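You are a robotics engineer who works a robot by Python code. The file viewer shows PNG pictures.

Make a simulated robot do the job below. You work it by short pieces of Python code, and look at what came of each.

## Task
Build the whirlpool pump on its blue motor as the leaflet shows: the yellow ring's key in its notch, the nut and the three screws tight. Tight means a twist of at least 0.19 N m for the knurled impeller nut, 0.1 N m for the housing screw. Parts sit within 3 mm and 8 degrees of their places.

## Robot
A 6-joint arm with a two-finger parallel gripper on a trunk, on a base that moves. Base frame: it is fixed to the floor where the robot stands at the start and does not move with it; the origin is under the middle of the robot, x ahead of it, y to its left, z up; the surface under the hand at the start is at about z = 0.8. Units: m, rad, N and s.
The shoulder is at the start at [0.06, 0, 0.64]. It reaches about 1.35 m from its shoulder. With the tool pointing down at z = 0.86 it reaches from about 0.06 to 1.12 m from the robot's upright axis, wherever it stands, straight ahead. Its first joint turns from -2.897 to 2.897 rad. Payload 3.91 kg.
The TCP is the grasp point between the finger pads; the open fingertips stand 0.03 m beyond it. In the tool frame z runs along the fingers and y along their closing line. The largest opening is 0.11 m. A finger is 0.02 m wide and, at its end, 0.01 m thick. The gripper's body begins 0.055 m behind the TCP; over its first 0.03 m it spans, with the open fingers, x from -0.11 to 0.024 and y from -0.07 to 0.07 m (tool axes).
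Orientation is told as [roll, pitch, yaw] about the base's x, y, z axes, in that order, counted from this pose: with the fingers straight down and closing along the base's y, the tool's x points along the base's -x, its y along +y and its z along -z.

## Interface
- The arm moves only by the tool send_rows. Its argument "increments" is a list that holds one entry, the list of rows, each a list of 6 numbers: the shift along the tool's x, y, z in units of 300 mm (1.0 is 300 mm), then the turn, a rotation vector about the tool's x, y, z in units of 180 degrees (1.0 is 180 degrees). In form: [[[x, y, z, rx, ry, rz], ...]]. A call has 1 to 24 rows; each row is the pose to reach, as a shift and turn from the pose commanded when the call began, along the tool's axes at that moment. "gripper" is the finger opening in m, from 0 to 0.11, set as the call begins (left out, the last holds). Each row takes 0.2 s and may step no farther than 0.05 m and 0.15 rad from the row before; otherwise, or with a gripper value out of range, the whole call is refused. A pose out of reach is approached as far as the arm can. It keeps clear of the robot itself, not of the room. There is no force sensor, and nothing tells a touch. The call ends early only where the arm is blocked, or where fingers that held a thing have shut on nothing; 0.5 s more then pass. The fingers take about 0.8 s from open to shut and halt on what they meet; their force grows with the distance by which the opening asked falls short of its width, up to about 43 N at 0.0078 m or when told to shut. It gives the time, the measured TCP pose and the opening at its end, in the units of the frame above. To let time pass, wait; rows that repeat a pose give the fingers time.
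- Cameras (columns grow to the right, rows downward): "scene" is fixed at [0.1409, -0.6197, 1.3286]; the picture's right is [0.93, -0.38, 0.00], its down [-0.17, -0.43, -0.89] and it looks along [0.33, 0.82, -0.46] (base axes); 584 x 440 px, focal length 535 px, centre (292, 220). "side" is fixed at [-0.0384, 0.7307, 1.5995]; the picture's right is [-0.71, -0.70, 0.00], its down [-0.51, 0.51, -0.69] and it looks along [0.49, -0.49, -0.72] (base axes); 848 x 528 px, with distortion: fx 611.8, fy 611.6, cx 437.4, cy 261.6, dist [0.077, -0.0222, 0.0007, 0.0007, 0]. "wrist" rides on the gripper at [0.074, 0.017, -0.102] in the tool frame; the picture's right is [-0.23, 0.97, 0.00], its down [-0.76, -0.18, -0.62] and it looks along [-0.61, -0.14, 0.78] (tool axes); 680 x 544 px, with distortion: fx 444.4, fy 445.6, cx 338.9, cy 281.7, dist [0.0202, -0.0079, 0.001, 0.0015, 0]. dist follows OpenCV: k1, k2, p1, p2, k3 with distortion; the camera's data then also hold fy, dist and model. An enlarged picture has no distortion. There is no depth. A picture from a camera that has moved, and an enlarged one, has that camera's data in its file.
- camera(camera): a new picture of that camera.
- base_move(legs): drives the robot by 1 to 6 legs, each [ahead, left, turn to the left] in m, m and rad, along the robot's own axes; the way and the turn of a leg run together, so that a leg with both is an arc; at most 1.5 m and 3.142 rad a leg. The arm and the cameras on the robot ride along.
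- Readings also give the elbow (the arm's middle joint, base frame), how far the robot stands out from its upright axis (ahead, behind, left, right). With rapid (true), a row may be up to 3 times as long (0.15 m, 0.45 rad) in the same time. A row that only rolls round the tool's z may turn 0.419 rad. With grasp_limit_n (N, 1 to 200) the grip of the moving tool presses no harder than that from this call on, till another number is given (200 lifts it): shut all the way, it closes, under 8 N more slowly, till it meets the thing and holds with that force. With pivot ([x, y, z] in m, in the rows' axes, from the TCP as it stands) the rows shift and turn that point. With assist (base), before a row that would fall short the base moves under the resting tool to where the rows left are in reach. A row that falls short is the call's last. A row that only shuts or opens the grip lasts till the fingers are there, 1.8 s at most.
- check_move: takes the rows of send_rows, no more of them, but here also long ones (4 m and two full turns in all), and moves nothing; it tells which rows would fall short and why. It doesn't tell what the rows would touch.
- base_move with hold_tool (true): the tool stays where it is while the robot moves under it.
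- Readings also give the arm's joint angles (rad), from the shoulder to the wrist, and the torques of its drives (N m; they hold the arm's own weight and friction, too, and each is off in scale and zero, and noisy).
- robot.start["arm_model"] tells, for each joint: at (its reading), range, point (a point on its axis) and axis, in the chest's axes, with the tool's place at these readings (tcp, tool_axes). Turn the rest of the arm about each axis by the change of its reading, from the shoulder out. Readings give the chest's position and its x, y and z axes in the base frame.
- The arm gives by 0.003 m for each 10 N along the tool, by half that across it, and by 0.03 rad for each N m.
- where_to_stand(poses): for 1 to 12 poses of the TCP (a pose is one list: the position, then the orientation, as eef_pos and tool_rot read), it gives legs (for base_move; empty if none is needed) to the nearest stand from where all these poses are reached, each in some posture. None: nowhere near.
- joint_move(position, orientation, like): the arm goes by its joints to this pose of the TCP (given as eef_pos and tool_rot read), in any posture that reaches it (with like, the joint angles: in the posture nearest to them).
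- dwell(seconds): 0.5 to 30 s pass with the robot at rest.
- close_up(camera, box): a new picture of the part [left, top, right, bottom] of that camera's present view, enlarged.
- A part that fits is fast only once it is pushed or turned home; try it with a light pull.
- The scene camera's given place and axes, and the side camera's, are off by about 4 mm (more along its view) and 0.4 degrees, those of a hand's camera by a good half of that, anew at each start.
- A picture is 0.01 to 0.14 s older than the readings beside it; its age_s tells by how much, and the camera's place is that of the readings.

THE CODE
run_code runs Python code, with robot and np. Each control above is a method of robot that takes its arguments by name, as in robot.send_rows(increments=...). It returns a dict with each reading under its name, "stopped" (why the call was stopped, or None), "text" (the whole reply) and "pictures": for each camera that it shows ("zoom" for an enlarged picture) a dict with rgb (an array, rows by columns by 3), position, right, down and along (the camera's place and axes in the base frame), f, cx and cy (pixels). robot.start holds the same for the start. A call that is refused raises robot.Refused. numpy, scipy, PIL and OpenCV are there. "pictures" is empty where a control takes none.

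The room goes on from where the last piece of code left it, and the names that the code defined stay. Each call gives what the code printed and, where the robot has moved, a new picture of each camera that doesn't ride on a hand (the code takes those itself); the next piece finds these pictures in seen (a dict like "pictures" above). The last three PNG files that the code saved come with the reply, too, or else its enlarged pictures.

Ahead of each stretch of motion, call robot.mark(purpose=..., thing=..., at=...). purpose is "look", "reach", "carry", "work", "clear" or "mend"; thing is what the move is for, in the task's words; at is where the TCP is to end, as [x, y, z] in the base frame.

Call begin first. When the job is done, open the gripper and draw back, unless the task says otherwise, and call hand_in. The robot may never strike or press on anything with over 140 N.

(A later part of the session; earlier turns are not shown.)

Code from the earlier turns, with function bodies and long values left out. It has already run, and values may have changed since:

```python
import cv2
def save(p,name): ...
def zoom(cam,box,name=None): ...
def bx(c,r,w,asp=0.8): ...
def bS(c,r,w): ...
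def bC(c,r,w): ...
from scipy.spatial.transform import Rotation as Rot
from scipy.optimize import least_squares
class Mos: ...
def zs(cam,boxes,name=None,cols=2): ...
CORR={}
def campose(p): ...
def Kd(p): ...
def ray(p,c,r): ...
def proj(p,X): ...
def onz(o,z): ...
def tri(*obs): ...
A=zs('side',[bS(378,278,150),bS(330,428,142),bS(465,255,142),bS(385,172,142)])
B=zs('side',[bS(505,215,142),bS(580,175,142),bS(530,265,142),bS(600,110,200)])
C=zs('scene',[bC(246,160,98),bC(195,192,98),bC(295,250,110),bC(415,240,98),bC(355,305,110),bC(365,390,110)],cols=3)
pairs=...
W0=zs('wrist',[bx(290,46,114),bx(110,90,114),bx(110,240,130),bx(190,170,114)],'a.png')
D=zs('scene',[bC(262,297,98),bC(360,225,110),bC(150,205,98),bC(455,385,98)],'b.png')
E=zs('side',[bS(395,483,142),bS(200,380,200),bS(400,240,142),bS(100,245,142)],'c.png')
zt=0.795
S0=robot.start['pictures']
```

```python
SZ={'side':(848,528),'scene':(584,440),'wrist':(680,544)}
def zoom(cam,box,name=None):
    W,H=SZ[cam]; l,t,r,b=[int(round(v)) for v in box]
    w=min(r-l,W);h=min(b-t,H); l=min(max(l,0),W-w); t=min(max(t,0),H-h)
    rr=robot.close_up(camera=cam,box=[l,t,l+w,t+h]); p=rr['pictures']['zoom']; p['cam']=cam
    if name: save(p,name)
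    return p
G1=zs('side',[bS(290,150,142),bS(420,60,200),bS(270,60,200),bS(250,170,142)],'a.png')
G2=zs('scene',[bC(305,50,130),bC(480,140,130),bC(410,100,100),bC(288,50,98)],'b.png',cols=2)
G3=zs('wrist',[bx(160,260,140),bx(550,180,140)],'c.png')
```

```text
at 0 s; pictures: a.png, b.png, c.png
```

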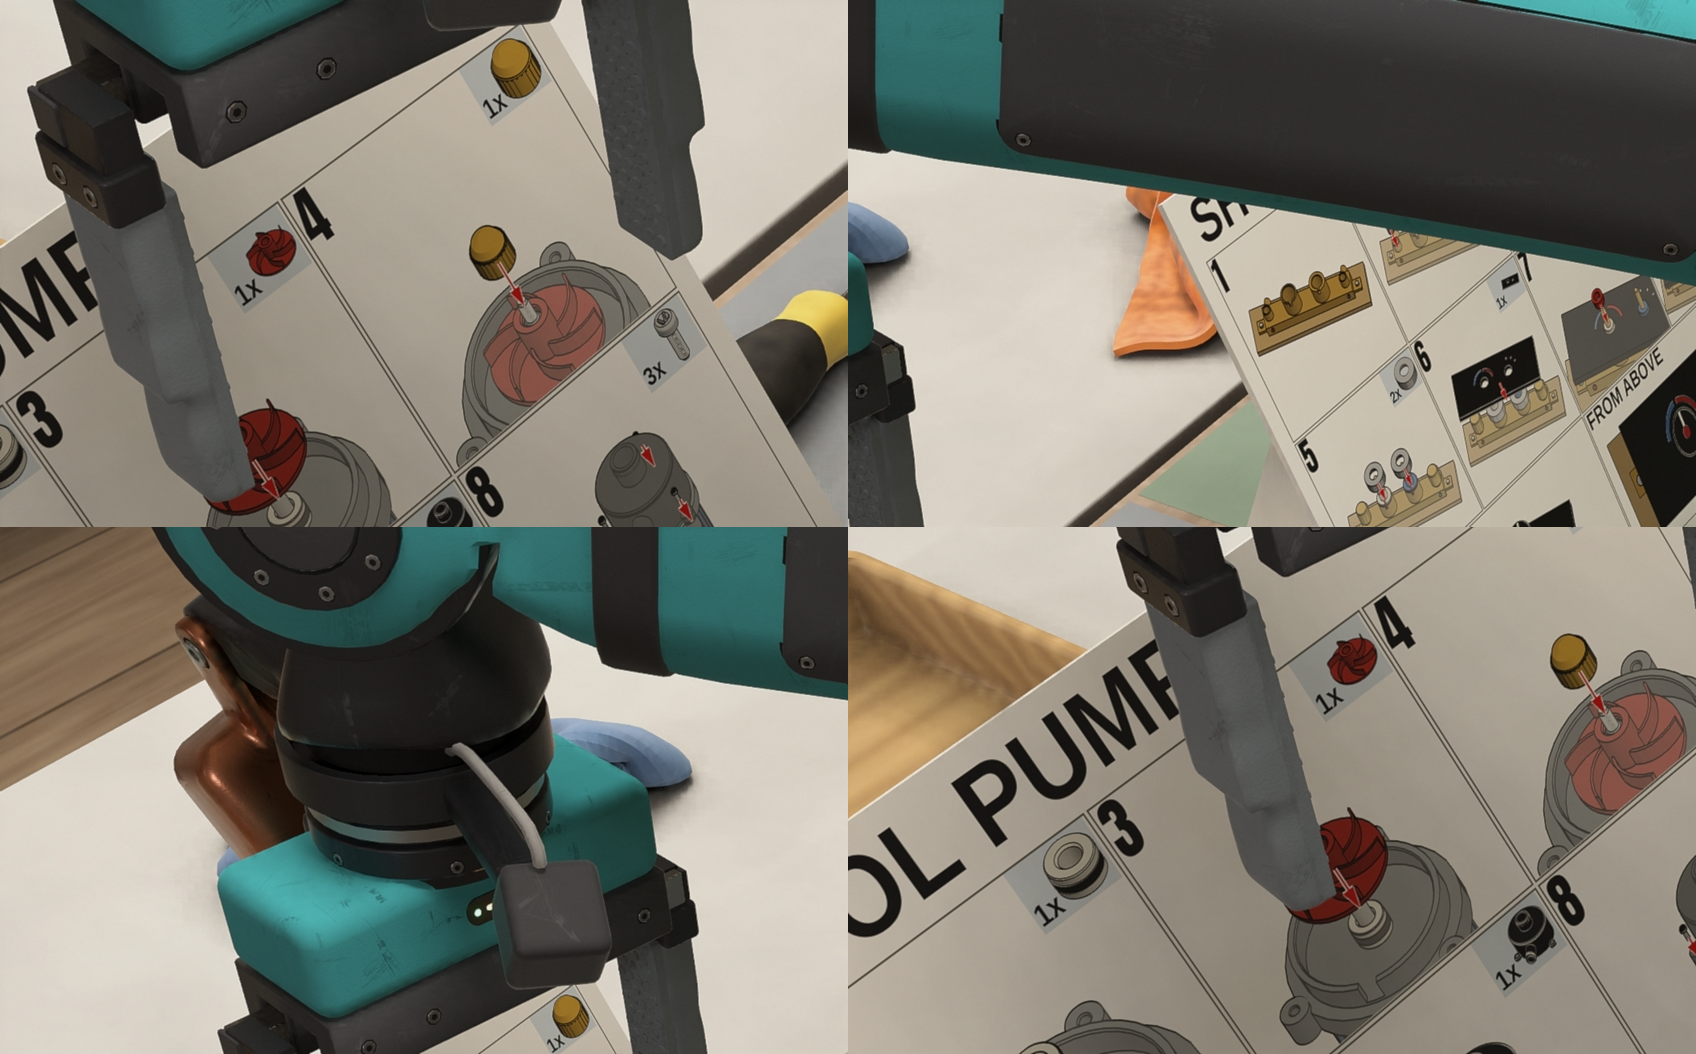

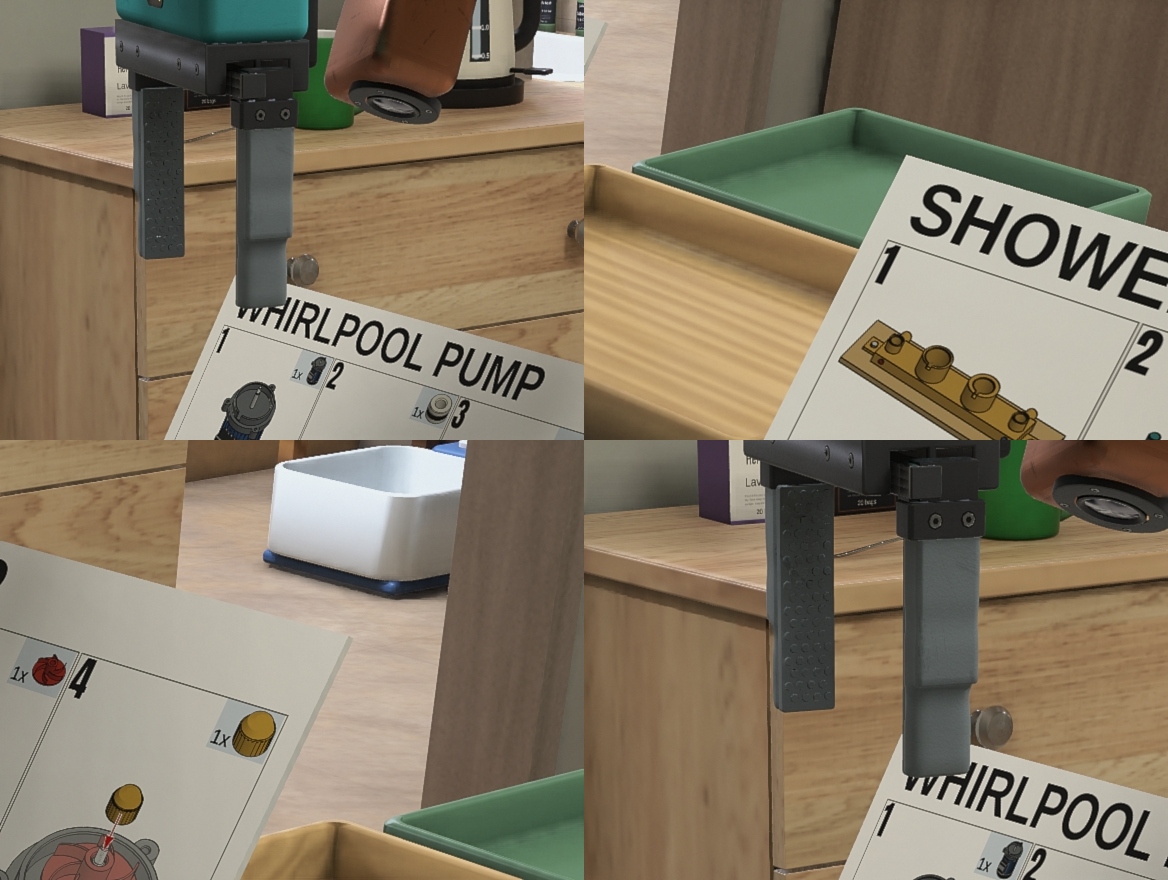

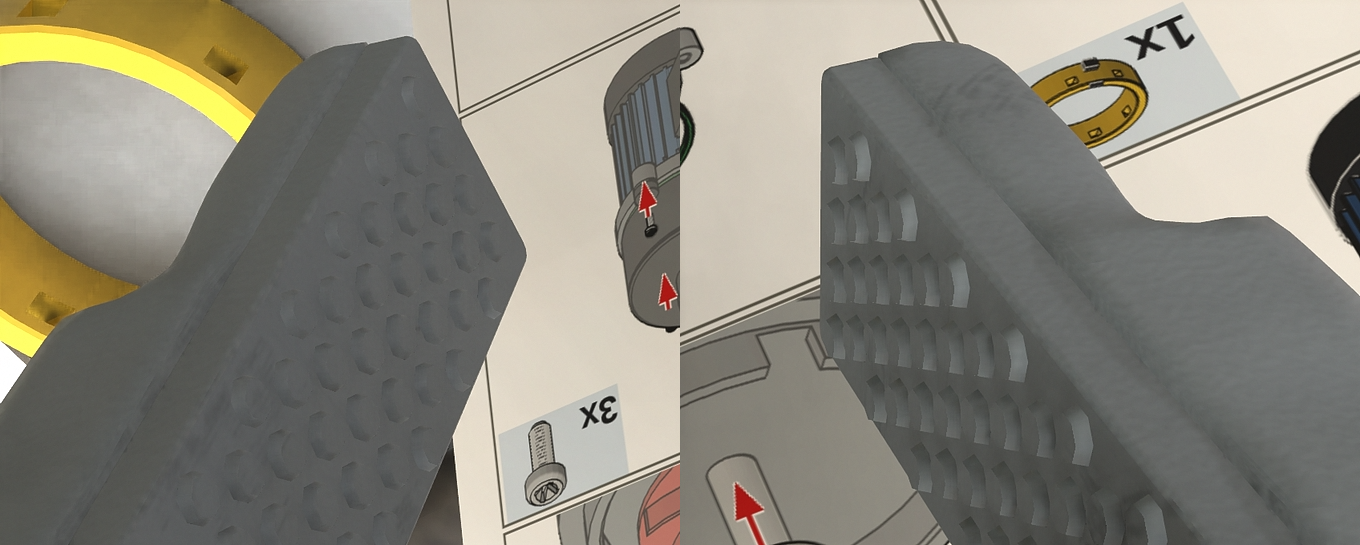

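```python
G4=zs('wrist',[bx(57,425,114),bx(145,406,114),bx(486,353,114),bx(623,328,114),bx(355,62,114),bx(505,73,114)],'a.png',cols=3)
G5=zs('side',[bS(290,275,142),bS(205,345,142),bS(310,110,142)],'b.png',cols=2)
G6=zs('scene',[bC(315,170,98),bC(280,30,98),bC(370,130,98)],'c.png',cols=3)
r0=robot.camera(camera='wrist'); print(r0.keys())
```

```text
dict_keys(['stopped', 'text', 'taken', 'pictures'])
at 0 s; pictures: b.png, c.png
```

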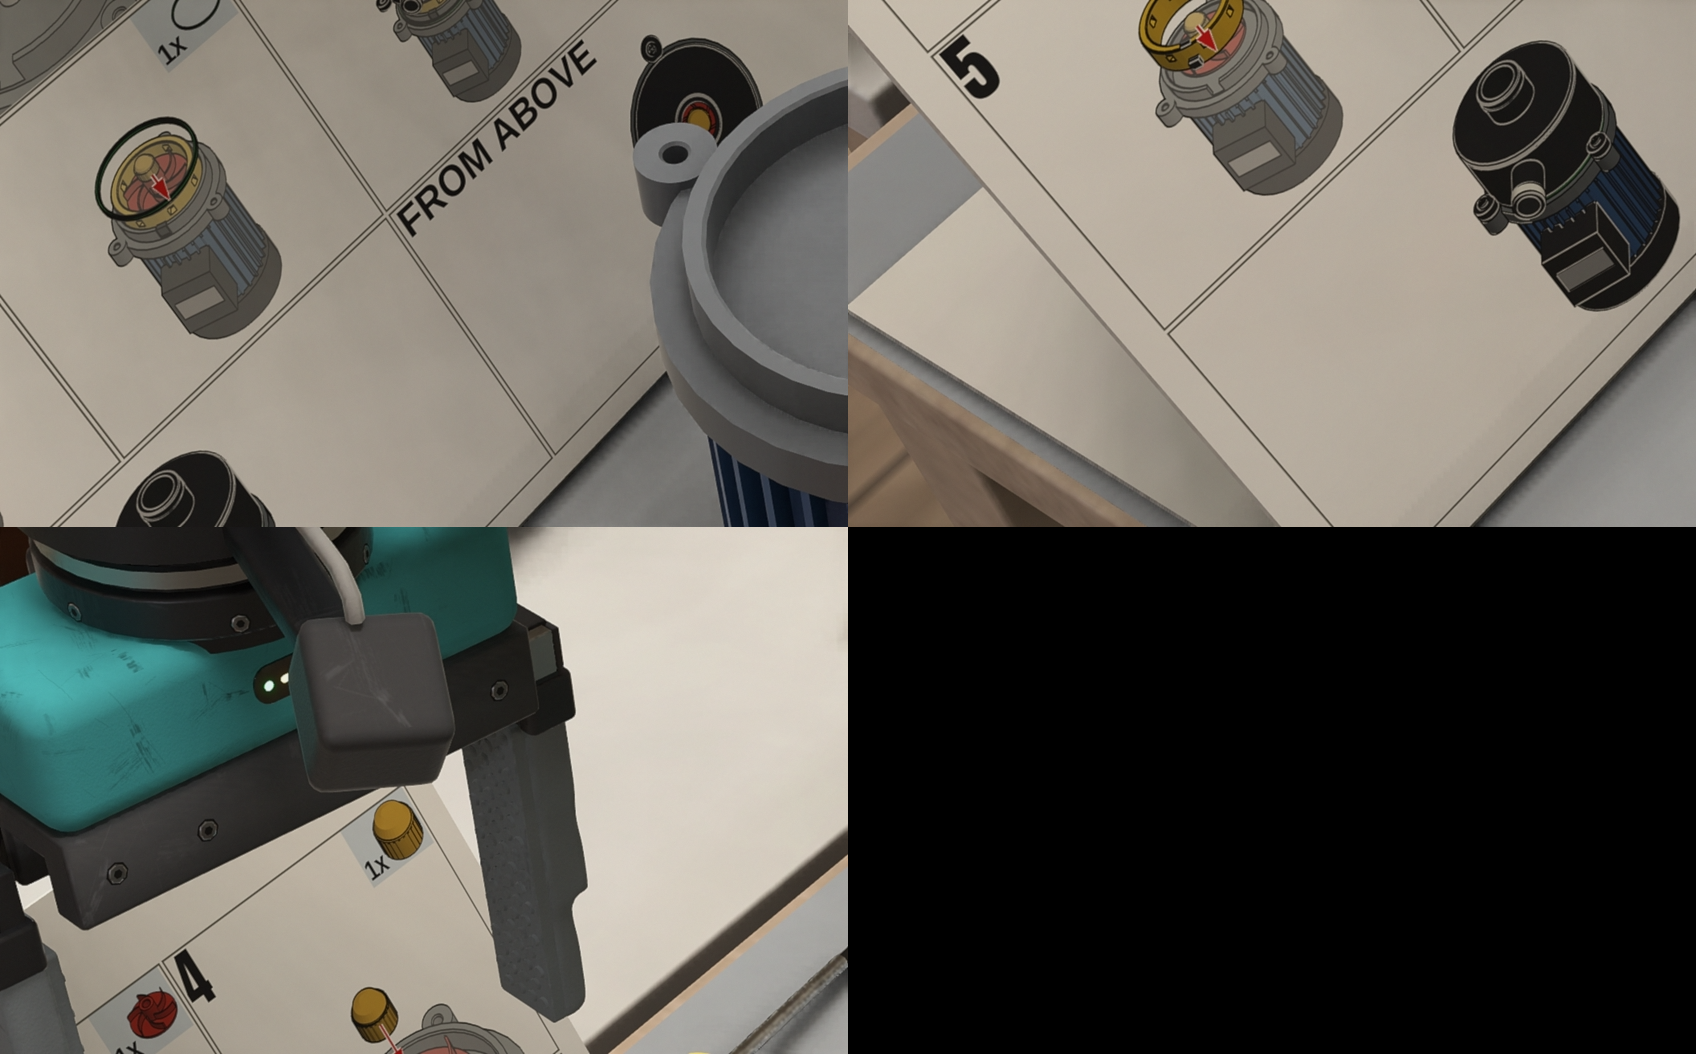

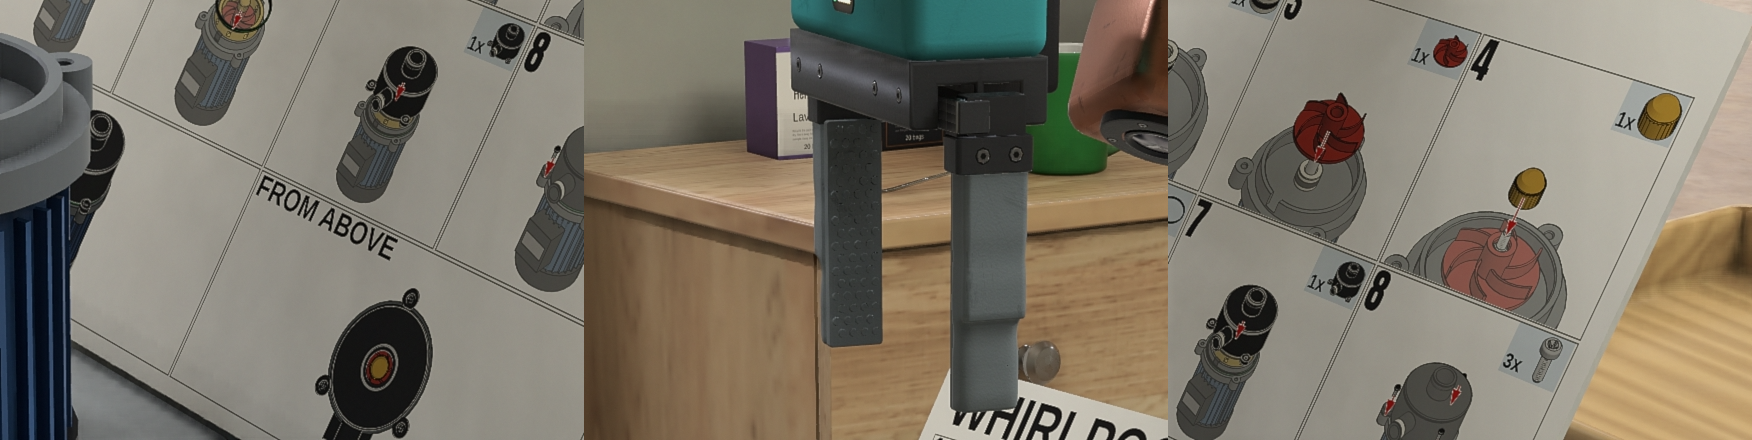

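View /workdir/runs/start0/a.png

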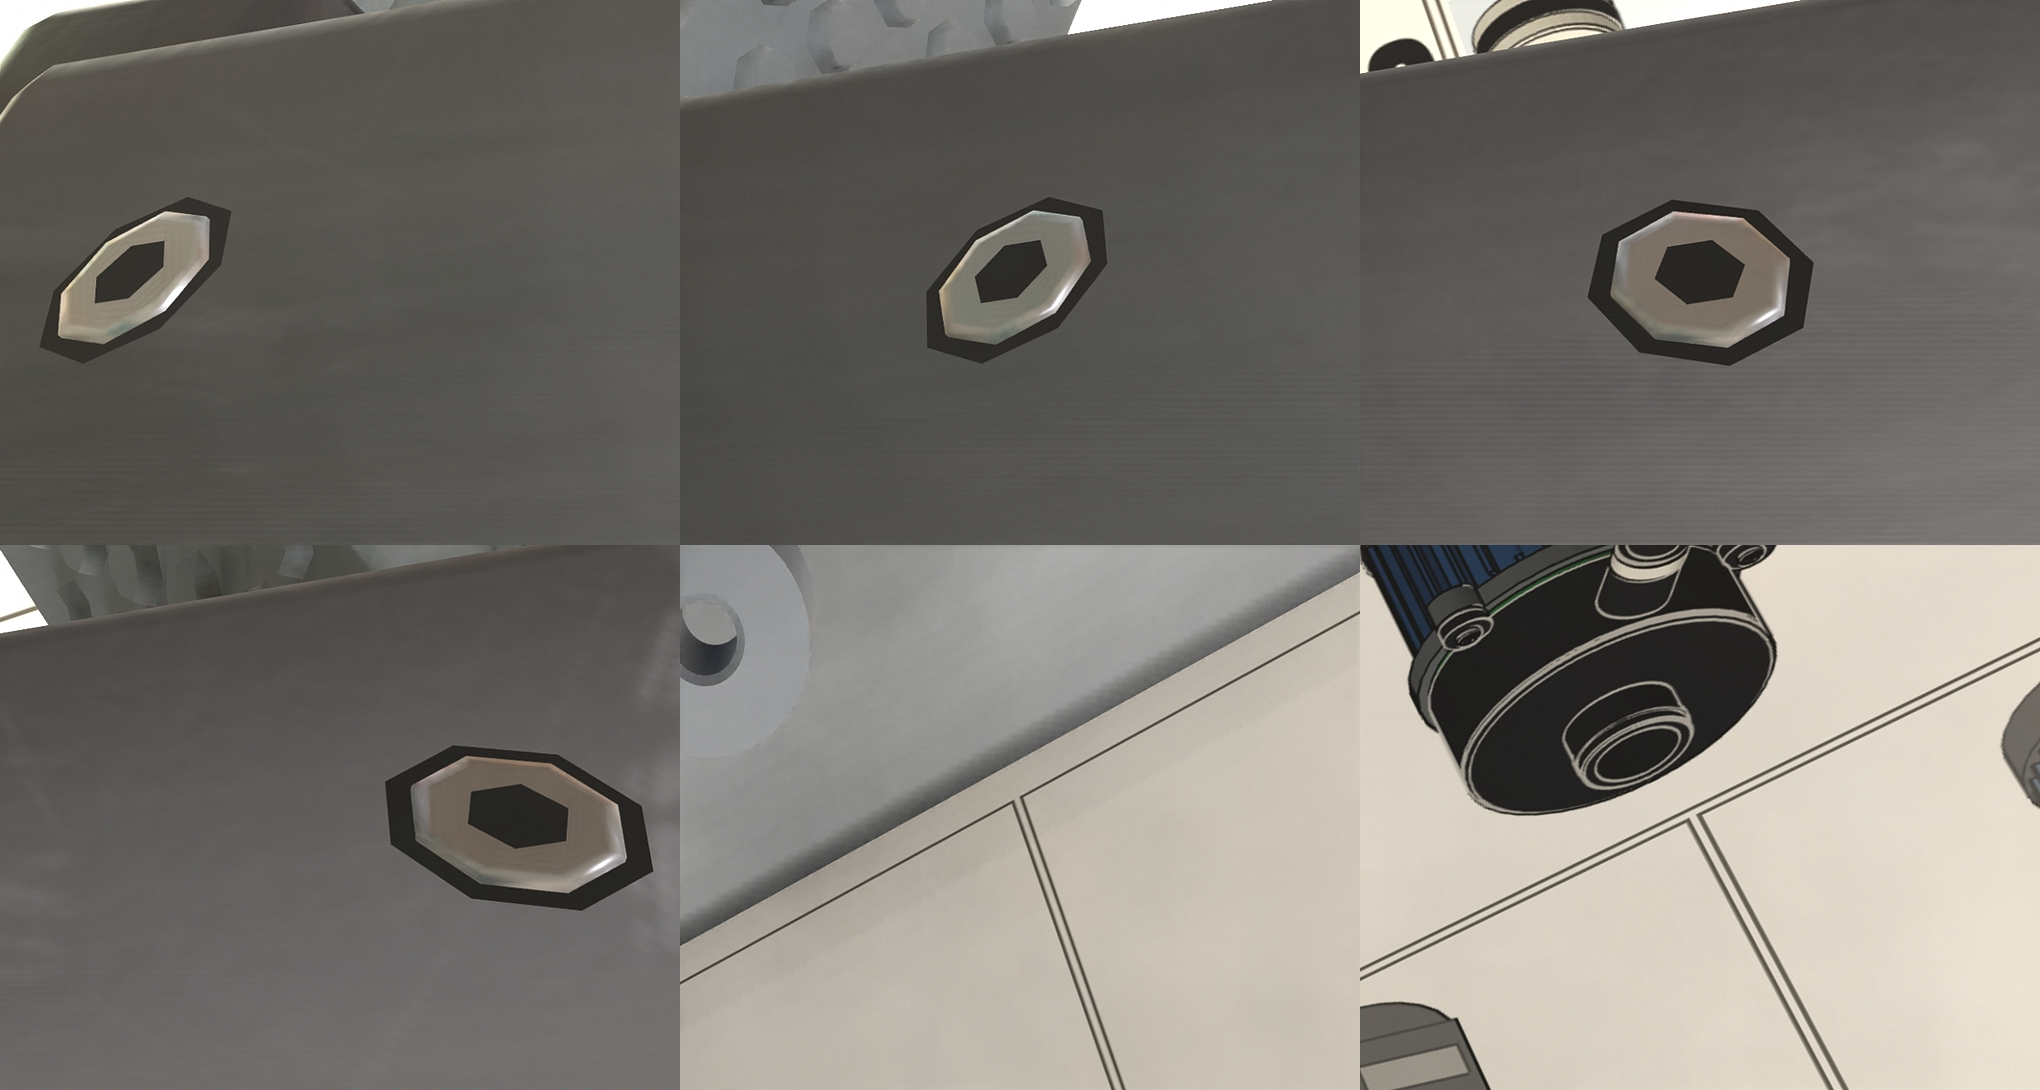

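```python
R0=np.diag([-1.,1,-1])
def Rof(rpy): return Rot.from_euler('xyz',rpy).as_matrix()@R0
def Ryaw(d): return Rof([0,0,np.radians(d)])
STOPS=[dict(p=np.array(robot.start['eef_pos']),R=Rof(robot.start['tool_rot']),g=robot.start['grip_width'])]
print(robot.start['eef_pos'],robot.start['tool_rot'])
for m in [A,B,C,D,E,W0,G1,G2,G3,G4,G5,G6]:
    for p in m.ps: p['stop']=0
_zoom=zoom
def zoom(cam,box,name=None):
    p=_zoom(cam,box,name); p['stop']=len(STOPS)-1; return p
def pic(cam,name=None):
    p=robot.camera(camera=cam)['pictures'][cam]; p['cam']=cam; p['stop']=len(STOPS)-1
    if name: save(p,name)
    return p
Rw,tw=campose(dict(W0.ps[0],cam=None)); print(STOPS[0]['R'].T@(tw-STOPS[0]['p']),STOPS[0]['R'].T@Rw)
OBS=[]
def add(name,*os,s=1.5):
    for o in os: OBS.append((name,o,s))
for k,v in pairs.items(): add(k,*v,s=(1.2 if k[:3] in('lug','sha','lea','hlu','sea') else 2.5))
add('rs-2',G4(130,272),G5(500,690),G6(899,95)); add('rs-1',G4(1011,272),G6(875,88))
add('rs+1',G4(1700,272),G5(208,830),G6(820,71),G1(326,68)); add('rs+2',G4(518,816),G5(118,874),G6(798,64),G1(237,111))
add('lf1',G4(1017,799),G5(554,454),G6(171,376)); add('lf2',G4(1694,817),G5(123,457),G5(1462,47))
add('lf3',G1(523,24),G6(1694,97)); add('lf4',G1(281,201),G6(1479,34))
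add('ykey',A(1420,775),W0(182,943),s=2)
add('f+-',G3(414,34),G1(674,261),s=6); add('f--',G3(529,257),G1(618,223),s=6); add('f++',G3(821,68),G6(826,347),s=6); add('f-+',G3(820,340),G6(882,345),s=6)
SAMEZ=[['lugL','lugR','lugF'],['scr1','scr2','scr3'],['blk1','blk2','blk3','blk4'],['rail1','rail2','rail3']]
PT={}; TP=np.array([0.0245,0.025,0.045,-0.066,0.0105,0.0,0.03]); SERR={}
def toolpt(name,tp,g):
    if name[:2]=='rs':
        return np.array([tp[0],(1 if name[2]=='+' else -1)*tp[int(name[3])],tp[3]])
    return np.array([(1 if name[1]=='+' else -1)*tp[4],(1 if name[2]=='+' else -1)*(g/2+tp[5]),tp[6]])
def istool(n): return n[:2]=='rs' or n[:2] in('f+','f-')
def stoppose(i):
    s=STOPS[i]; e=SERR.get(i)
    if e is None: return s['R'],s['p']
    return Rot.from_rotvec(e[:3]).as_matrix()@s['R'], s['p']+e[3:]
def campose(p):
    if '_R' not in p:
        R=np.array([p['right'],p['down'],p['along']],float).T
        u,_,v=np.linalg.svd(R); p['_R']=u@v
    R=p['_R']; t=np.array(p['position'],float)
    c=CORR.get(p.get('cam'))
    if c is not None:
        t=t+R@c[3:6]; R=R@cv2.Rodrigues(np.array(c[:3]))[0]
    if p.get('cam')=='wrist' and p.get('stop') in SERR:
        e=SERR[p['stop']]; dR=cv2.Rodrigues(np.array(e[:3]))[0]; p0=STOPS[p['stop']]['p']
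        R=dR@R; t=p0+e[3:]+dR@(t-p0)
    return R,t
def fproj(p,X):
    if 'dist' in p and np.any(p['dist']): return proj(p,X)[0]
    R,t=campose(p); x=(X-t)@R; return np.array([p['f']*x[0]/x[2]+p['cx'],p.get('fy',p['f'])*x[1]/x[2]+p['cy']])
SP,SR=0.0003,0.001
def BA(verbose=True):
    global TP
    names=sorted({n for n,_,_ in OBS if not istool(n)})
    names=[n for n in names if sum(1 for m,_,_ in OBS if m==n)>1]
    obs=[o for o in OBS if istool(o[0]) or o[0] in names]
    for n in names:
        if n not in PT: PT[n]=tri(*[o for m,o,_ in OBS if m==n])[0]
    st=sorted({o[0]['stop'] for n,o,_ in obs if istool(n) or o[0]['cam']=='wrist'})
    cams=['scene','side','wrist']
    x0=np.concatenate([CORR.get(c,np.zeros(6)) for c in cams]+[TP]+[SERR.get(i,np.zeros(6)) for i in st]+[PT[n] for n in names])
    def setx(x):
        global TP
        for i,c in enumerate(cams): CORR[c]=x[6*i:6*i+6].copy()
        TP=x[18:25].copy(); k=25
        for i in st: SERR[i]=x[k:k+6].copy(); k+=6
        for n in names: PT[n]=x[k:k+3].copy(); k+=3
    def res(x):
        setx(x); out=[]
        for n,(p,c,r),s in obs:
            if istool(n):
                R,t=stoppose(p['stop']); X=t+R@toolpt(n,TP,STOPS[p['stop']]['g'])
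            else: X=PT[n]
            out+=list((fproj(p,X)-[c,r])/s)
        for c in cams:
            k=0.55 if c=='wrist' else 1
            out+=list(CORR[c]/(k*np.array([.005,.005,.005,.003,.003,.005])))
        out+=list((TP-[0.0245,0.025,0.045,-0.066,0.0105,0.0,0.03])/[.003,.01,.01,.01,.001,.0005,.001])
        for i in st: out+=list(SERR[i]/[SR,SR,SR,SP,SP,SP])
        for g in SAMEZ:
            z=np.array([PT[n][2] for n in g]); out+=list((z-z.mean())/0.0001)
        return np.array(out)
    sol=least_squares(res,x0,x_scale=0.001,loss='soft_l1',f_scale=2); r=res(sol.x)
    if verbose:
        for c in cams: print(c,CORR[c])
        print('TP',TP,'rms',np.sqrt(np.mean(r[:2*len(obs)]**2)))
        for j,(n,o,s) in enumerate(obs):
            if np.abs(r[2*j:2*j+2]).max()>2: print('  res',n,o[0]['cam'],o[0]['stop'],r[2*j:2*j+2]*s)
        for i in st[-4:]: print('stop',i,SERR[i])
BA()
for k,v in PT.items(): print(k,v)
```

```text
[0.5443, 0.4089, 1.1421] [-0.001, 0.002, -0.001]
[ 0.0713  0.0187 -0.1021] [[-0.2263 -0.7602 -0.609 ]
 [ 0.9741 -0.1773 -0.1407]
 [-0.001  -0.625   0.7806]]
scene [ 0.004  -0.0018 -0.0022 -0.0003  0.0005  0.0058]
side [ 0.0017 -0.0004  0.0021 -0.001   0.0026 -0.0026]
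wrist [ 0.0009  0.0013  0.0014 -0.0026  0.0016 -0.001 ]
TP [ 0.0232  0.0252  0.0459 -0.0631  0.0098  0.0004  0.0302] rms 0.3750519359744503
stop 0 [-0.0002  0.0001  0.0001  0.     -0.      0.    ]
blk1 [ 0.4195 -0.1069  0.8114]
blk2 [ 0.3837 -0.1241  0.8114]
blk3 [ 0.4304 -0.2229  0.8114]
blk4 [ 0.4663 -0.2062  0.8114]
hlugR [0.4559 0.1018 0.806 ]
inlet [0.4844 0.1711 0.8831]
leafc [0.6143 0.2229 0.8097]
lf1 [0.5669 0.4179 0.8095]
lf2 [0.5856 0.5261 0.8865]
lf3 [0.7413 0.2538 1.0364]
lf4 [0.7168 0.3514 1.0368]
lugF [0.5155 0.3932 0.9508]
lugL [0.3876 0.4161 0.9509]
lugR [0.4237 0.3017 0.9509]
nut [0.327  0.5424 0.8101]
rail1 [0.4292 0.022  0.809 ]
rail2 [ 0.445  -0.0452  0.809 ]
rail3 [ 0.5809 -0.0136  0.809 ]
scr1 [ 0.4103 -0.1326  0.8214]
scr2 [ 0.4253 -0.1643  0.8214]
scr3 [ 0.4401 -0.1959  0.8214]
seal [0.3674 0.079  0.8108]
shaft [0.4457 0.3712 0.9955]
tabc [0.2137 0.5587 0.7982]
ykey [0.7024 0.0644 0.8294]
at 0 s; pictures: none, as the robot has not moved
```

```python
from scipy.ndimage import map_coordinates, gaussian_filter
def circ(c,r,n=120,a0=0,a1=360,R=None):
    a=np.radians(np.linspace(a0,a1,n)); P=np.stack([r*np.cos(a),r*np.sin(a),0*a],1)
    if R is not None: P=P@R.T
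    return np.array(c)+P
def cfit(obs,z=None,c=None):
    # circle from clicks; z known or centre known (or both free with 2 cams)
    def un(x):
        return (c[:2] if c is not None else x[:2]),(z if z is not None else x[2]),x[3]
    def f(x):
        cc,zz,r=un(x); return [np.linalg.norm(onz(o,zz)[:2]-cc)-r for o in obs]
    z0=z if z is not None else (c[2] if c is not None else 0.83)
    P=np.array([onz(o,z0) for o in obs]); m=P.mean(0)
    s=least_squares(f,[m[0],m[1],z0,np.linalg.norm(P-m,axis=1).mean()],x_scale=0.001); cc,zz,r=un(s.x)
    return np.array([cc[0],cc[1],zz]),round(r,5),round(1000*np.abs(s.fun).max(),2)
M=PT['shaft'].copy(); Mc=[M[0],M[1],0.95]
print('rim out top',cfit([A(420,45),A(178,205),A(390,378),A(634,200),A(225,308),A(560,330)],c=Mc))
print('floor',cfit([A(420,97),A(212,225),A(600,200),A(290,128),A(530,120)],c=Mc))
print('rim out bottom',cfit([A(390,414),A(225,343),A(560,359),A(621,288)],c=Mc))
print('flange top',cfit([A(147,262),A(672,240),A(370,446),A(200,372),A(600,372)],c=Mc))
print('shaft base',cfit([A(385,243),A(410,259),A(433,238),A(394,254),A(425,253),C(305,180)],c=Mc))
print('shoulder',cfit([A(376,152),A(424,150),A(400,170),C(285,79),C(320,79),C(302,86)],c=Mc))
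s=PT['seal']
print('seal top',cfit([B(405,782),B(497,782),B(451,747),B(451,815),D(234,207),D(333,208),D(283,177)],c=s))
print('seal bot',cfit([B(448,839),B(410,817),B(487,823),D(283,268),D(240,254),D(327,253)],c=s))
print('seal bore',cfit([B(431,780),B(472,780),D(263,206),D(304,206),D(283,194)],c=s))
s=PT['nut']
print('nut top',cfit([A(1310,418),A(1424,410),A(1365,464),A(1370,363),C(751,216),C(818,215),C(785,229)],c=s))
print('nut bot',cfit([A(1370,486),A(1330,470),A(1410,465),C(785,254),C(756,246),C(815,246)],c=s))
print('yring top out',cfit([A(1189,860),A(1495,845),A(1340,757),A(1345,952),C(150,660),C(290,589),C(330,748),W0(95,800),W0(270,656)]))
print('yring top in',cfit([A(1216,860),A(1468,845),A(1340,772),A(1345,932),C(179,660),C(330,733),W0(139,810),W0(290,694)]))
print('oring out',cfit([B(222,210),B(602,225),B(400,91),B(420,347),C(679,615),C(1088,647),C(860,515),C(910,766)]))
print('oring in',cfit([B(234,210),B(590,225),B(400,105),B(420,332),C(692,615),C(1074,647),C(860,530),C(910,748)]))
s=PT['inlet']
print('inlet out',cfit([A(267,630),A(423,630),A(345,570),A(345,682),C(1444,62),C(1574,62),C(1509,31)],c=s))
print('house top',cfit([A(131,705),A(559,705),A(345,555),A(345,852),C(1325,140),C(1691,143),C(1509,232)],c=s))
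print('house bot',cfit([A(300,978),A(200,938),A(480,943),C(1420,362),C(1600,357),C(1350,330)],c=s))
for z in (0.801,0.803): print('imp disc',cfit([A(1061,205),A(1382,170),A(1240,47),A(1200,331),A(1100,297),A(1330,275)],z=z))
ci=cfit([A(1061,205),A(1382,170),A(1240,47),A(1200,331),A(1100,297),A(1330,275)],z=0.801)[0]
print('imp hub',cfit([A(1161,148),A(1260,137),A(1215,99),A(1205,187)],c=ci))
print('notch',onz(A(598,258),0.96),onz(A(617,264),0.96),onz(A(591,301),0.96),onz(A(574,293),0.96))
print('leaf2 top',tri(G1(1163,203),G2(906,155)),'leaf top',tri(G5(432,784),G2(350,637)),tri(E(1135,779),G6(950,370)))
```

```text
rim out top (array([0.4457, 0.3712, 0.9621]), np.float64(0.05729), np.float64(2.47))
floor (array([0.4457, 0.3712, 0.9506]), np.float64(0.05024), np.float64(0.9))
rim out bottom (array([0.4457, 0.3712, 0.9463]), np.float64(0.05543), np.float64(0.57))
flange top (array([0.4457, 0.3712, 0.9479]), np.float64(0.06656), np.float64(1.01))
shaft base (array([0.4457, 0.3712, 0.9482]), np.float64(0.00606), np.float64(0.46))
shoulder (array([0.4457, 0.3712, 0.9814]), np.float64(0.00611), np.float64(0.63))
seal top (array([0.3674, 0.079 , 0.8098]), np.float64(0.01392), np.float64(0.41))
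seal bot (array([0.3674, 0.079 , 0.7982]), np.float64(0.0131), np.float64(0.87))
seal bore (array([0.3674, 0.079 , 0.8096]), np.float64(0.00592), np.float64(0.45))
nut top (array([0.327 , 0.5424, 0.8096]), np.float64(0.0129), np.float64(0.64))
nut bot (array([0.327 , 0.5424, 0.7985]), np.float64(0.01222), np.float64(0.37))
yring top out (array([0.6934, 0.1095, 0.8267]), np.float64(0.0514), np.float64(0.72))
yring top in (array([0.6935, 0.1093, 0.8271]), np.float64(0.04248), np.float64(0.16))
oring out (array([0.5052, 0.0041, 0.8125]), np.float64(0.06322), np.float64(1.31))
oring in (array([0.5051, 0.0042, 0.8123]), np.float64(0.05731), np.float64(1.22))
inlet out (array([0.4844, 0.1711, 0.8822]), np.float64(0.02273), np.float64(1.62))
house top (array([0.4844, 0.1711, 0.8526]), np.float64(0.06329), np.float64(1.29))
house bot (array([0.4844, 0.1711, 0.7962]), np.float64(0.06214), np.float64(2.88))
imp disc (array([0.4029, 0.5272, 0.801 ]), np.float64(0.03881), np.float64(0.61))
imp disc (array([0.4018, 0.5277, 0.803 ]), np.float64(0.03871), np.float64(0.6))
imp hub (array([0.4029, 0.5272, 0.8205]), np.float64(0.01189), np.float64(0.3))
notch [0.3993 0.3487 0.96  ] [0.3944 0.3468 0.96  ] [0.3901 0.3598 0.96  ] [0.395  0.3609 0.96  ]
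leaf2 top (array([0.7508, 0.0464, 1.0633]), [np.float64(0.31), np.float64(0.31)]) leaf top (array([0.7464, 0.2453, 1.0498]), [np.float64(17.0), np.float64(17.0)]) (array([0.6589, 0.6572, 1.061 ]), [np.float64(1.97), np.float64(1.97)])
at 0 s; pictures: none, as the robot has not moved
```

```python
from scipy.spatial.transform import Slerp
CMD=dict(p=STOPS[0]['p'].copy(),R=Ryaw(0))
LOG=[]
def note_state(r,quiet=False):
    STOPS.append(dict(p=np.array(r['eef_pos']),R=Rof(r['tool_rot']),g=r['grip_width'],q=np.array(r['joint angles']),tq=np.array(r['joint torques']),cp=CMD['p'].copy(),cR=CMD['R'].copy(),t=r['clock']))
    s=STOPS[-1]
    if not quiet or r['stopped']:
        print('#%d t=%.1f'%(len(STOPS)-1,r['clock']),'p',s['p'],'rot',r['tool_rot'],'g',s['g'],'err mm',np.round(1000*(s['p']-CMD['p']),1),'mrad',np.round(1000*Rot.from_matrix(s['R']@CMD['R'].T).as_rotvec(),1),'tq',r['joint torques'],'STOP:'+str(r['stopped']) if r['stopped'] else '')
def torows(poses):
    return [list(CMD['R'].T@(p-CMD['p'])/0.3)+list(Rot.from_matrix(CMD['R'].T@R).as_rotvec()/np.pi) for p,R in poses]
def send(poses,grip=None,quiet=False,**kw):
    r=None
    for i in range(0,len(poses),24):
        ch=poses[i:i+24]; a=dict(kw)
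        if grip is not None and i==0: a['gripper']=float(grip)
        r=robot.send_rows(increments=[[[round(float(v),7) for v in row] for row in torows(ch)]],**a)
        CMD['p']=np.array(ch[-1][0],float); CMD['R']=ch[-1][1].copy(); note_state(r,quiet); LOG.append(r['text'])
        if r['stopped']: print(r['text']); break
    return r
def path(wps,v=0.042,w=0.135,blend=0.04,acc=2.0,dec=3.0,start=None):
    # wps: list of (p,R); rounded corners, eased ends
    st=start or (CMD['p'],CMD['R'])
    P=[np.array(st[0],float)]+[np.array(p,float) for p,_ in wps]; Rs=[st[1]]+[R for _,R in wps]
    sl=Slerp(np.arange(len(P)),Rot.from_matrix(np.array(Rs)))
    Q=[np.append(p,i) for i,p in enumerate(P)]; pts=[]; cur=Q[0]
    for i in range(1,len(Q)):
        if i<len(Q)-1:
            l0=np.linalg.norm(P[i]-P[i-1])+1e-9; l1=np.linalg.norm(P[i+1]-P[i])+1e-9
            a=Q[i]+(Q[i-1]-Q[i])*min(0.5,blend/l0); b=Q[i]+(Q[i+1]-Q[i])*min(0.5,blend/l1)
            pts+=[cur+(a-cur)*t for t in np.linspace(0,1,40,endpoint=False)]
            pts+=[(1-t)**2*a+2*t*(1-t)*Q[i]+t*t*b for t in np.linspace(0,1,40,endpoint=False)]; cur=b
        else: pts+=[cur+(Q[i]-cur)*t for t in np.linspace(0,1,41)]
    pts=np.array(pts); pts[:,3]=np.clip(pts[:,3],0,len(P)-1); rr=sl(pts[:,3])
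    ds=np.maximum(np.linalg.norm(np.diff(pts[:,:3],axis=0),axis=1)/v,(rr[1:]*rr[:-1].inv()).magnitude()/w)+1e-12
    s=np.concatenate([[0],np.cumsum(ds)]); n=int(np.ceil(s[-1]+(acc+dec)/2))
    tt=np.linspace(0,n,n*50+1); vel=np.minimum(1,np.minimum(tt/max(acc,1e-6),(n-tt)/max(dec,1e-6))); ss=np.cumsum(vel); ss=ss/ss[-1]*s[-1]
    out=[]
    for k in range(1,n+1):
        q=np.array([np.interp(ss[k*50],s,pts[:,j]) for j in range(4)]); out.append((q[:3],sl(q[3]).as_matrix()))
    return out
def go(wps,grip=None,v=0.042,w=0.135,blend=0.04,acc=2.0,dec=3.0,**kw):
    return send(path(wps,v,w,blend,acc,dec),grip,**kw)
def gripto(g,**kw): return send([(CMD['p'],CMD['R'])],g,**kw)
def mark(purpose,thing,at): robot.mark(purpose=purpose,thing=thing,at=[round(float(x),4) for x in at])
def look(cam,X,w=None):
    X=np.atleast_2d(X); base=pic(cam); W,H=SZ[cam]; w=w or np.ceil(W/6)
    return [bx(*proj(base,x)[0],w,H/W) for x in X]
def V(*a): return np.array(a,float)
seal=PT['seal'].copy()
tgt=V(seal[0],seal[1],0.875)
mark('reach','seal',V(seal[0],seal[1],0.831))
r=go([(V(seal[0]+0.005,seal[1]+0.01,0.96),Ryaw(0)),(tgt,Ryaw(0))],grip=0.045,blend=0.08)
print(r['text'])
w=pic('wrist','a.png')
Rw,tw=campose(dict(w,cam=None)); print(STOPS[-1]['R'].T@(tw-STOPS[-1]['p']),STOPS[-1]['R'].T@Rw)
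W1=zs('wrist',look('wrist',[seal,PT['hlugR'],PT['rail1'],PT['inlet']]),'b.png')
```

```text
#1 t=4.3 p [0.3679 0.0795 0.8769] rot [-0.001, 0.002, -0.001] g 0.0447 err mm [0.5 0.5 1.9] mrad [-1.  2. -1.] tq [-1.17, -0.81, 2.73, -21.8, -0.2, 0.13, 0.12] 
clock: 4.3
eef_pos: [0.3679, 0.0795, 0.8769]
tool_rot: [-0.001, 0.002, -0.001]
grip_width: 0.0447
joint angles: [-0.253, -0.459, 0.0, 2.314, -0.002, 1.288, 0.253]
joint torques: [-1.17, -0.81, 2.73, -21.8, -0.2, 0.13, 0.12]
elbow: [-0.1553, -0.0565, 1.1935]
joints allow a turn about the tool's z of: [2.618, -3.142]
robot x, y, heading: [-0.0008, -0.0003, -0.002]
stands out: [0.483, 0.305, 0.305, 0.305]
chest position: [0.059, 0.0002, 0.6401]
chest axes: [[1.0, 0.0, -0.0008], [0.0, 1.0, 0.0001], [0.0008, -0.0001, 1.0]]
[ 0.073   0.017  -0.1023] [[-0.2252 -0.7628 -0.6062]
 [ 0.9743 -0.1756 -0.141 ]
 [ 0.0011 -0.6224  0.7827]]
at 4 s; pictures: scene, side, a.png, b.png
```

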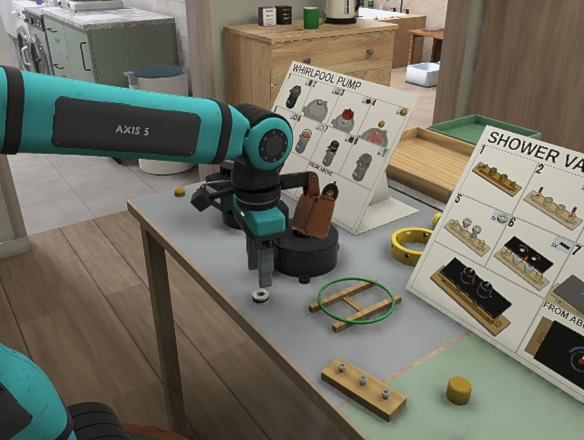

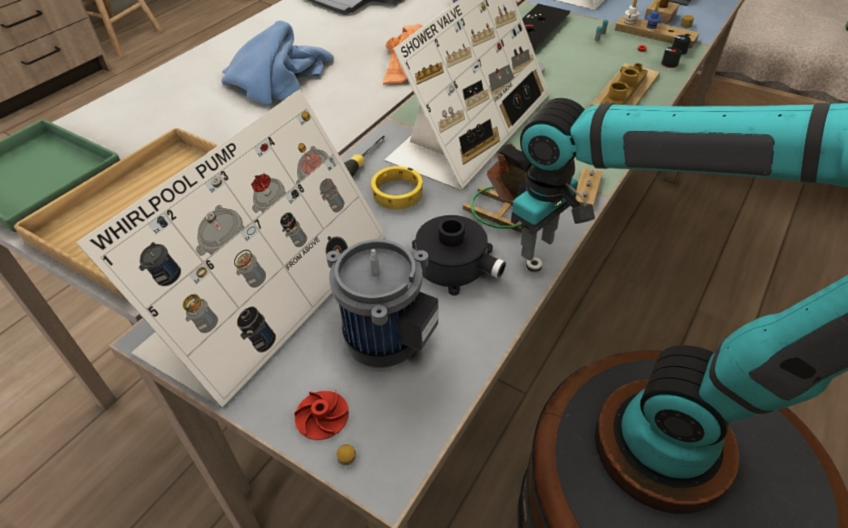

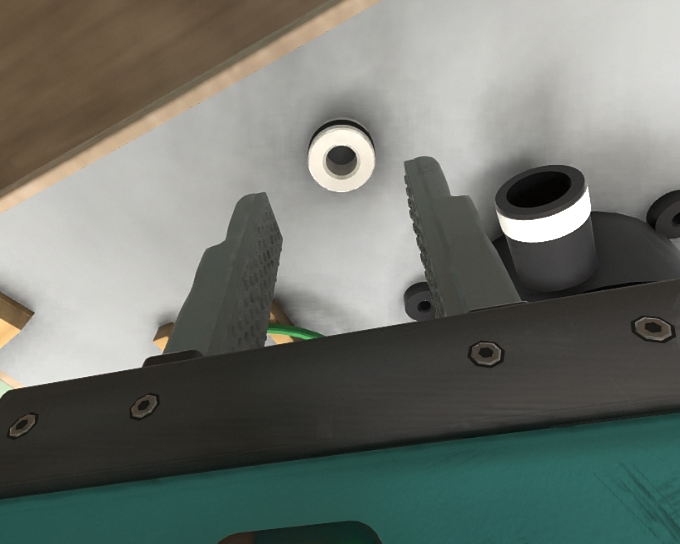

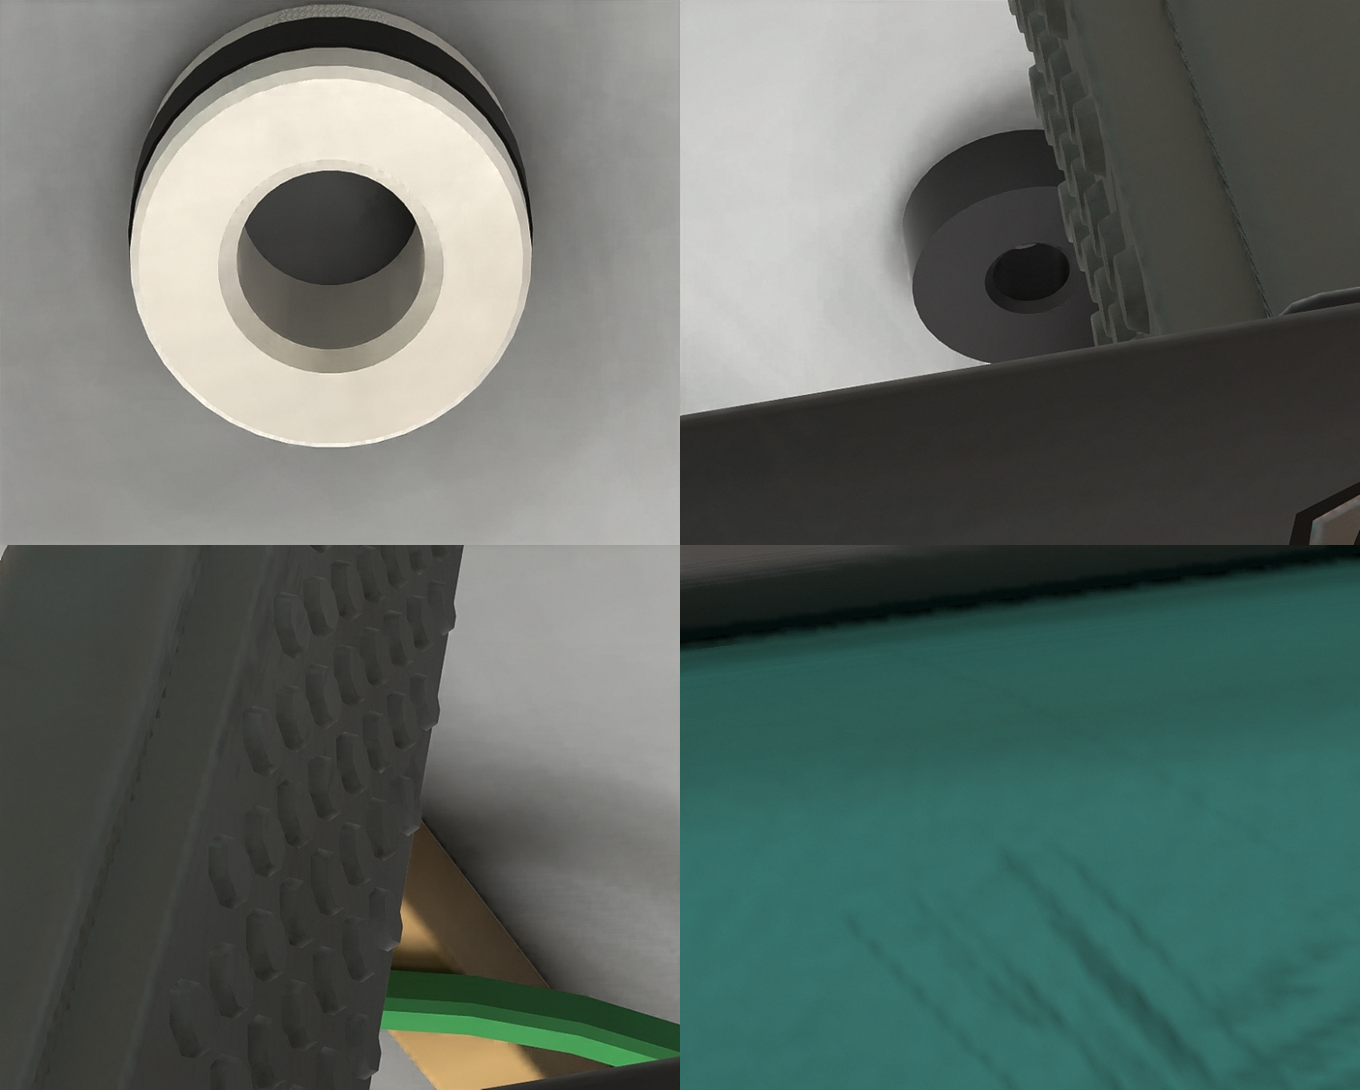

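```python
def T2W(x,i=-1):
    R,t=stoppose(i%len(STOPS)); return t+R@np.array(x,float)
H1=zs('side',look('side',[T2W([0.02,0,-0.05]),T2W([0,0,0.03]),[0.757,0.247,1.063]]),'a.png')
H2=zs('scene',look('scene',[T2W([0.02,0,-0.05]),T2W([0,0,0.03])])+look('scene',[T2W([0,0,-0.14])],200),'b.png',cols=3)
for i in range(3):
    w=pic('wrist'); print(w['position'],w['along'])
AM=robot.start['arm_model']
def FK(q,chest=None):
    Rr=np.eye(3); t=np.zeros(3); out=[]
    for a,p,q0,qq in zip(AM['axis'],AM['point'],AM['at'],q):
        a=np.array(a,float); p=np.array(p,float); out.append(Rr@p+t)
        if np.linalg.norm(a)==0: continue
        Rj=cv2.Rodrigues(a/np.linalg.norm(a)*(qq-q0))[0]; t=t+Rr@(p-Rj@p); Rr=Rr@Rj
    return Rr@np.array(AM['tcp'])+t,Rr@np.array(AM['tool_axes']).T,np.array(out)
for rr in (robot.start,r):
    p,R,_=FK(rr['joint angles']); Cx=np.array(rr['chest axes']).T
    print(np.array(rr['chest position'])+Cx@p,rr['eef_pos'],Rot.from_matrix(Cx@R@R0).as_rotvec(),p)
```

```text
[0.2951 0.0967 0.9793] [ 0.6045 -0.1424 -0.7838]
[0.2951 0.0967 0.9793] [ 0.6045 -0.1424 -0.7838]
[0.2951 0.0967 0.9793] [ 0.6045 -0.1424 -0.7838]
[0.5417 0.408  1.1464] [0.5443, 0.4089, 1.1421] [ 0.001  -0.0012  0.0001] [0.4783 0.4063 0.5081]
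[0.3635 0.0777 0.8793] [0.3679, 0.0795, 0.8769] [-0.0005 -0.0011  0.0006] [0.3043 0.0775 0.2394]
at 4 s; pictures: a.png, b.png
```

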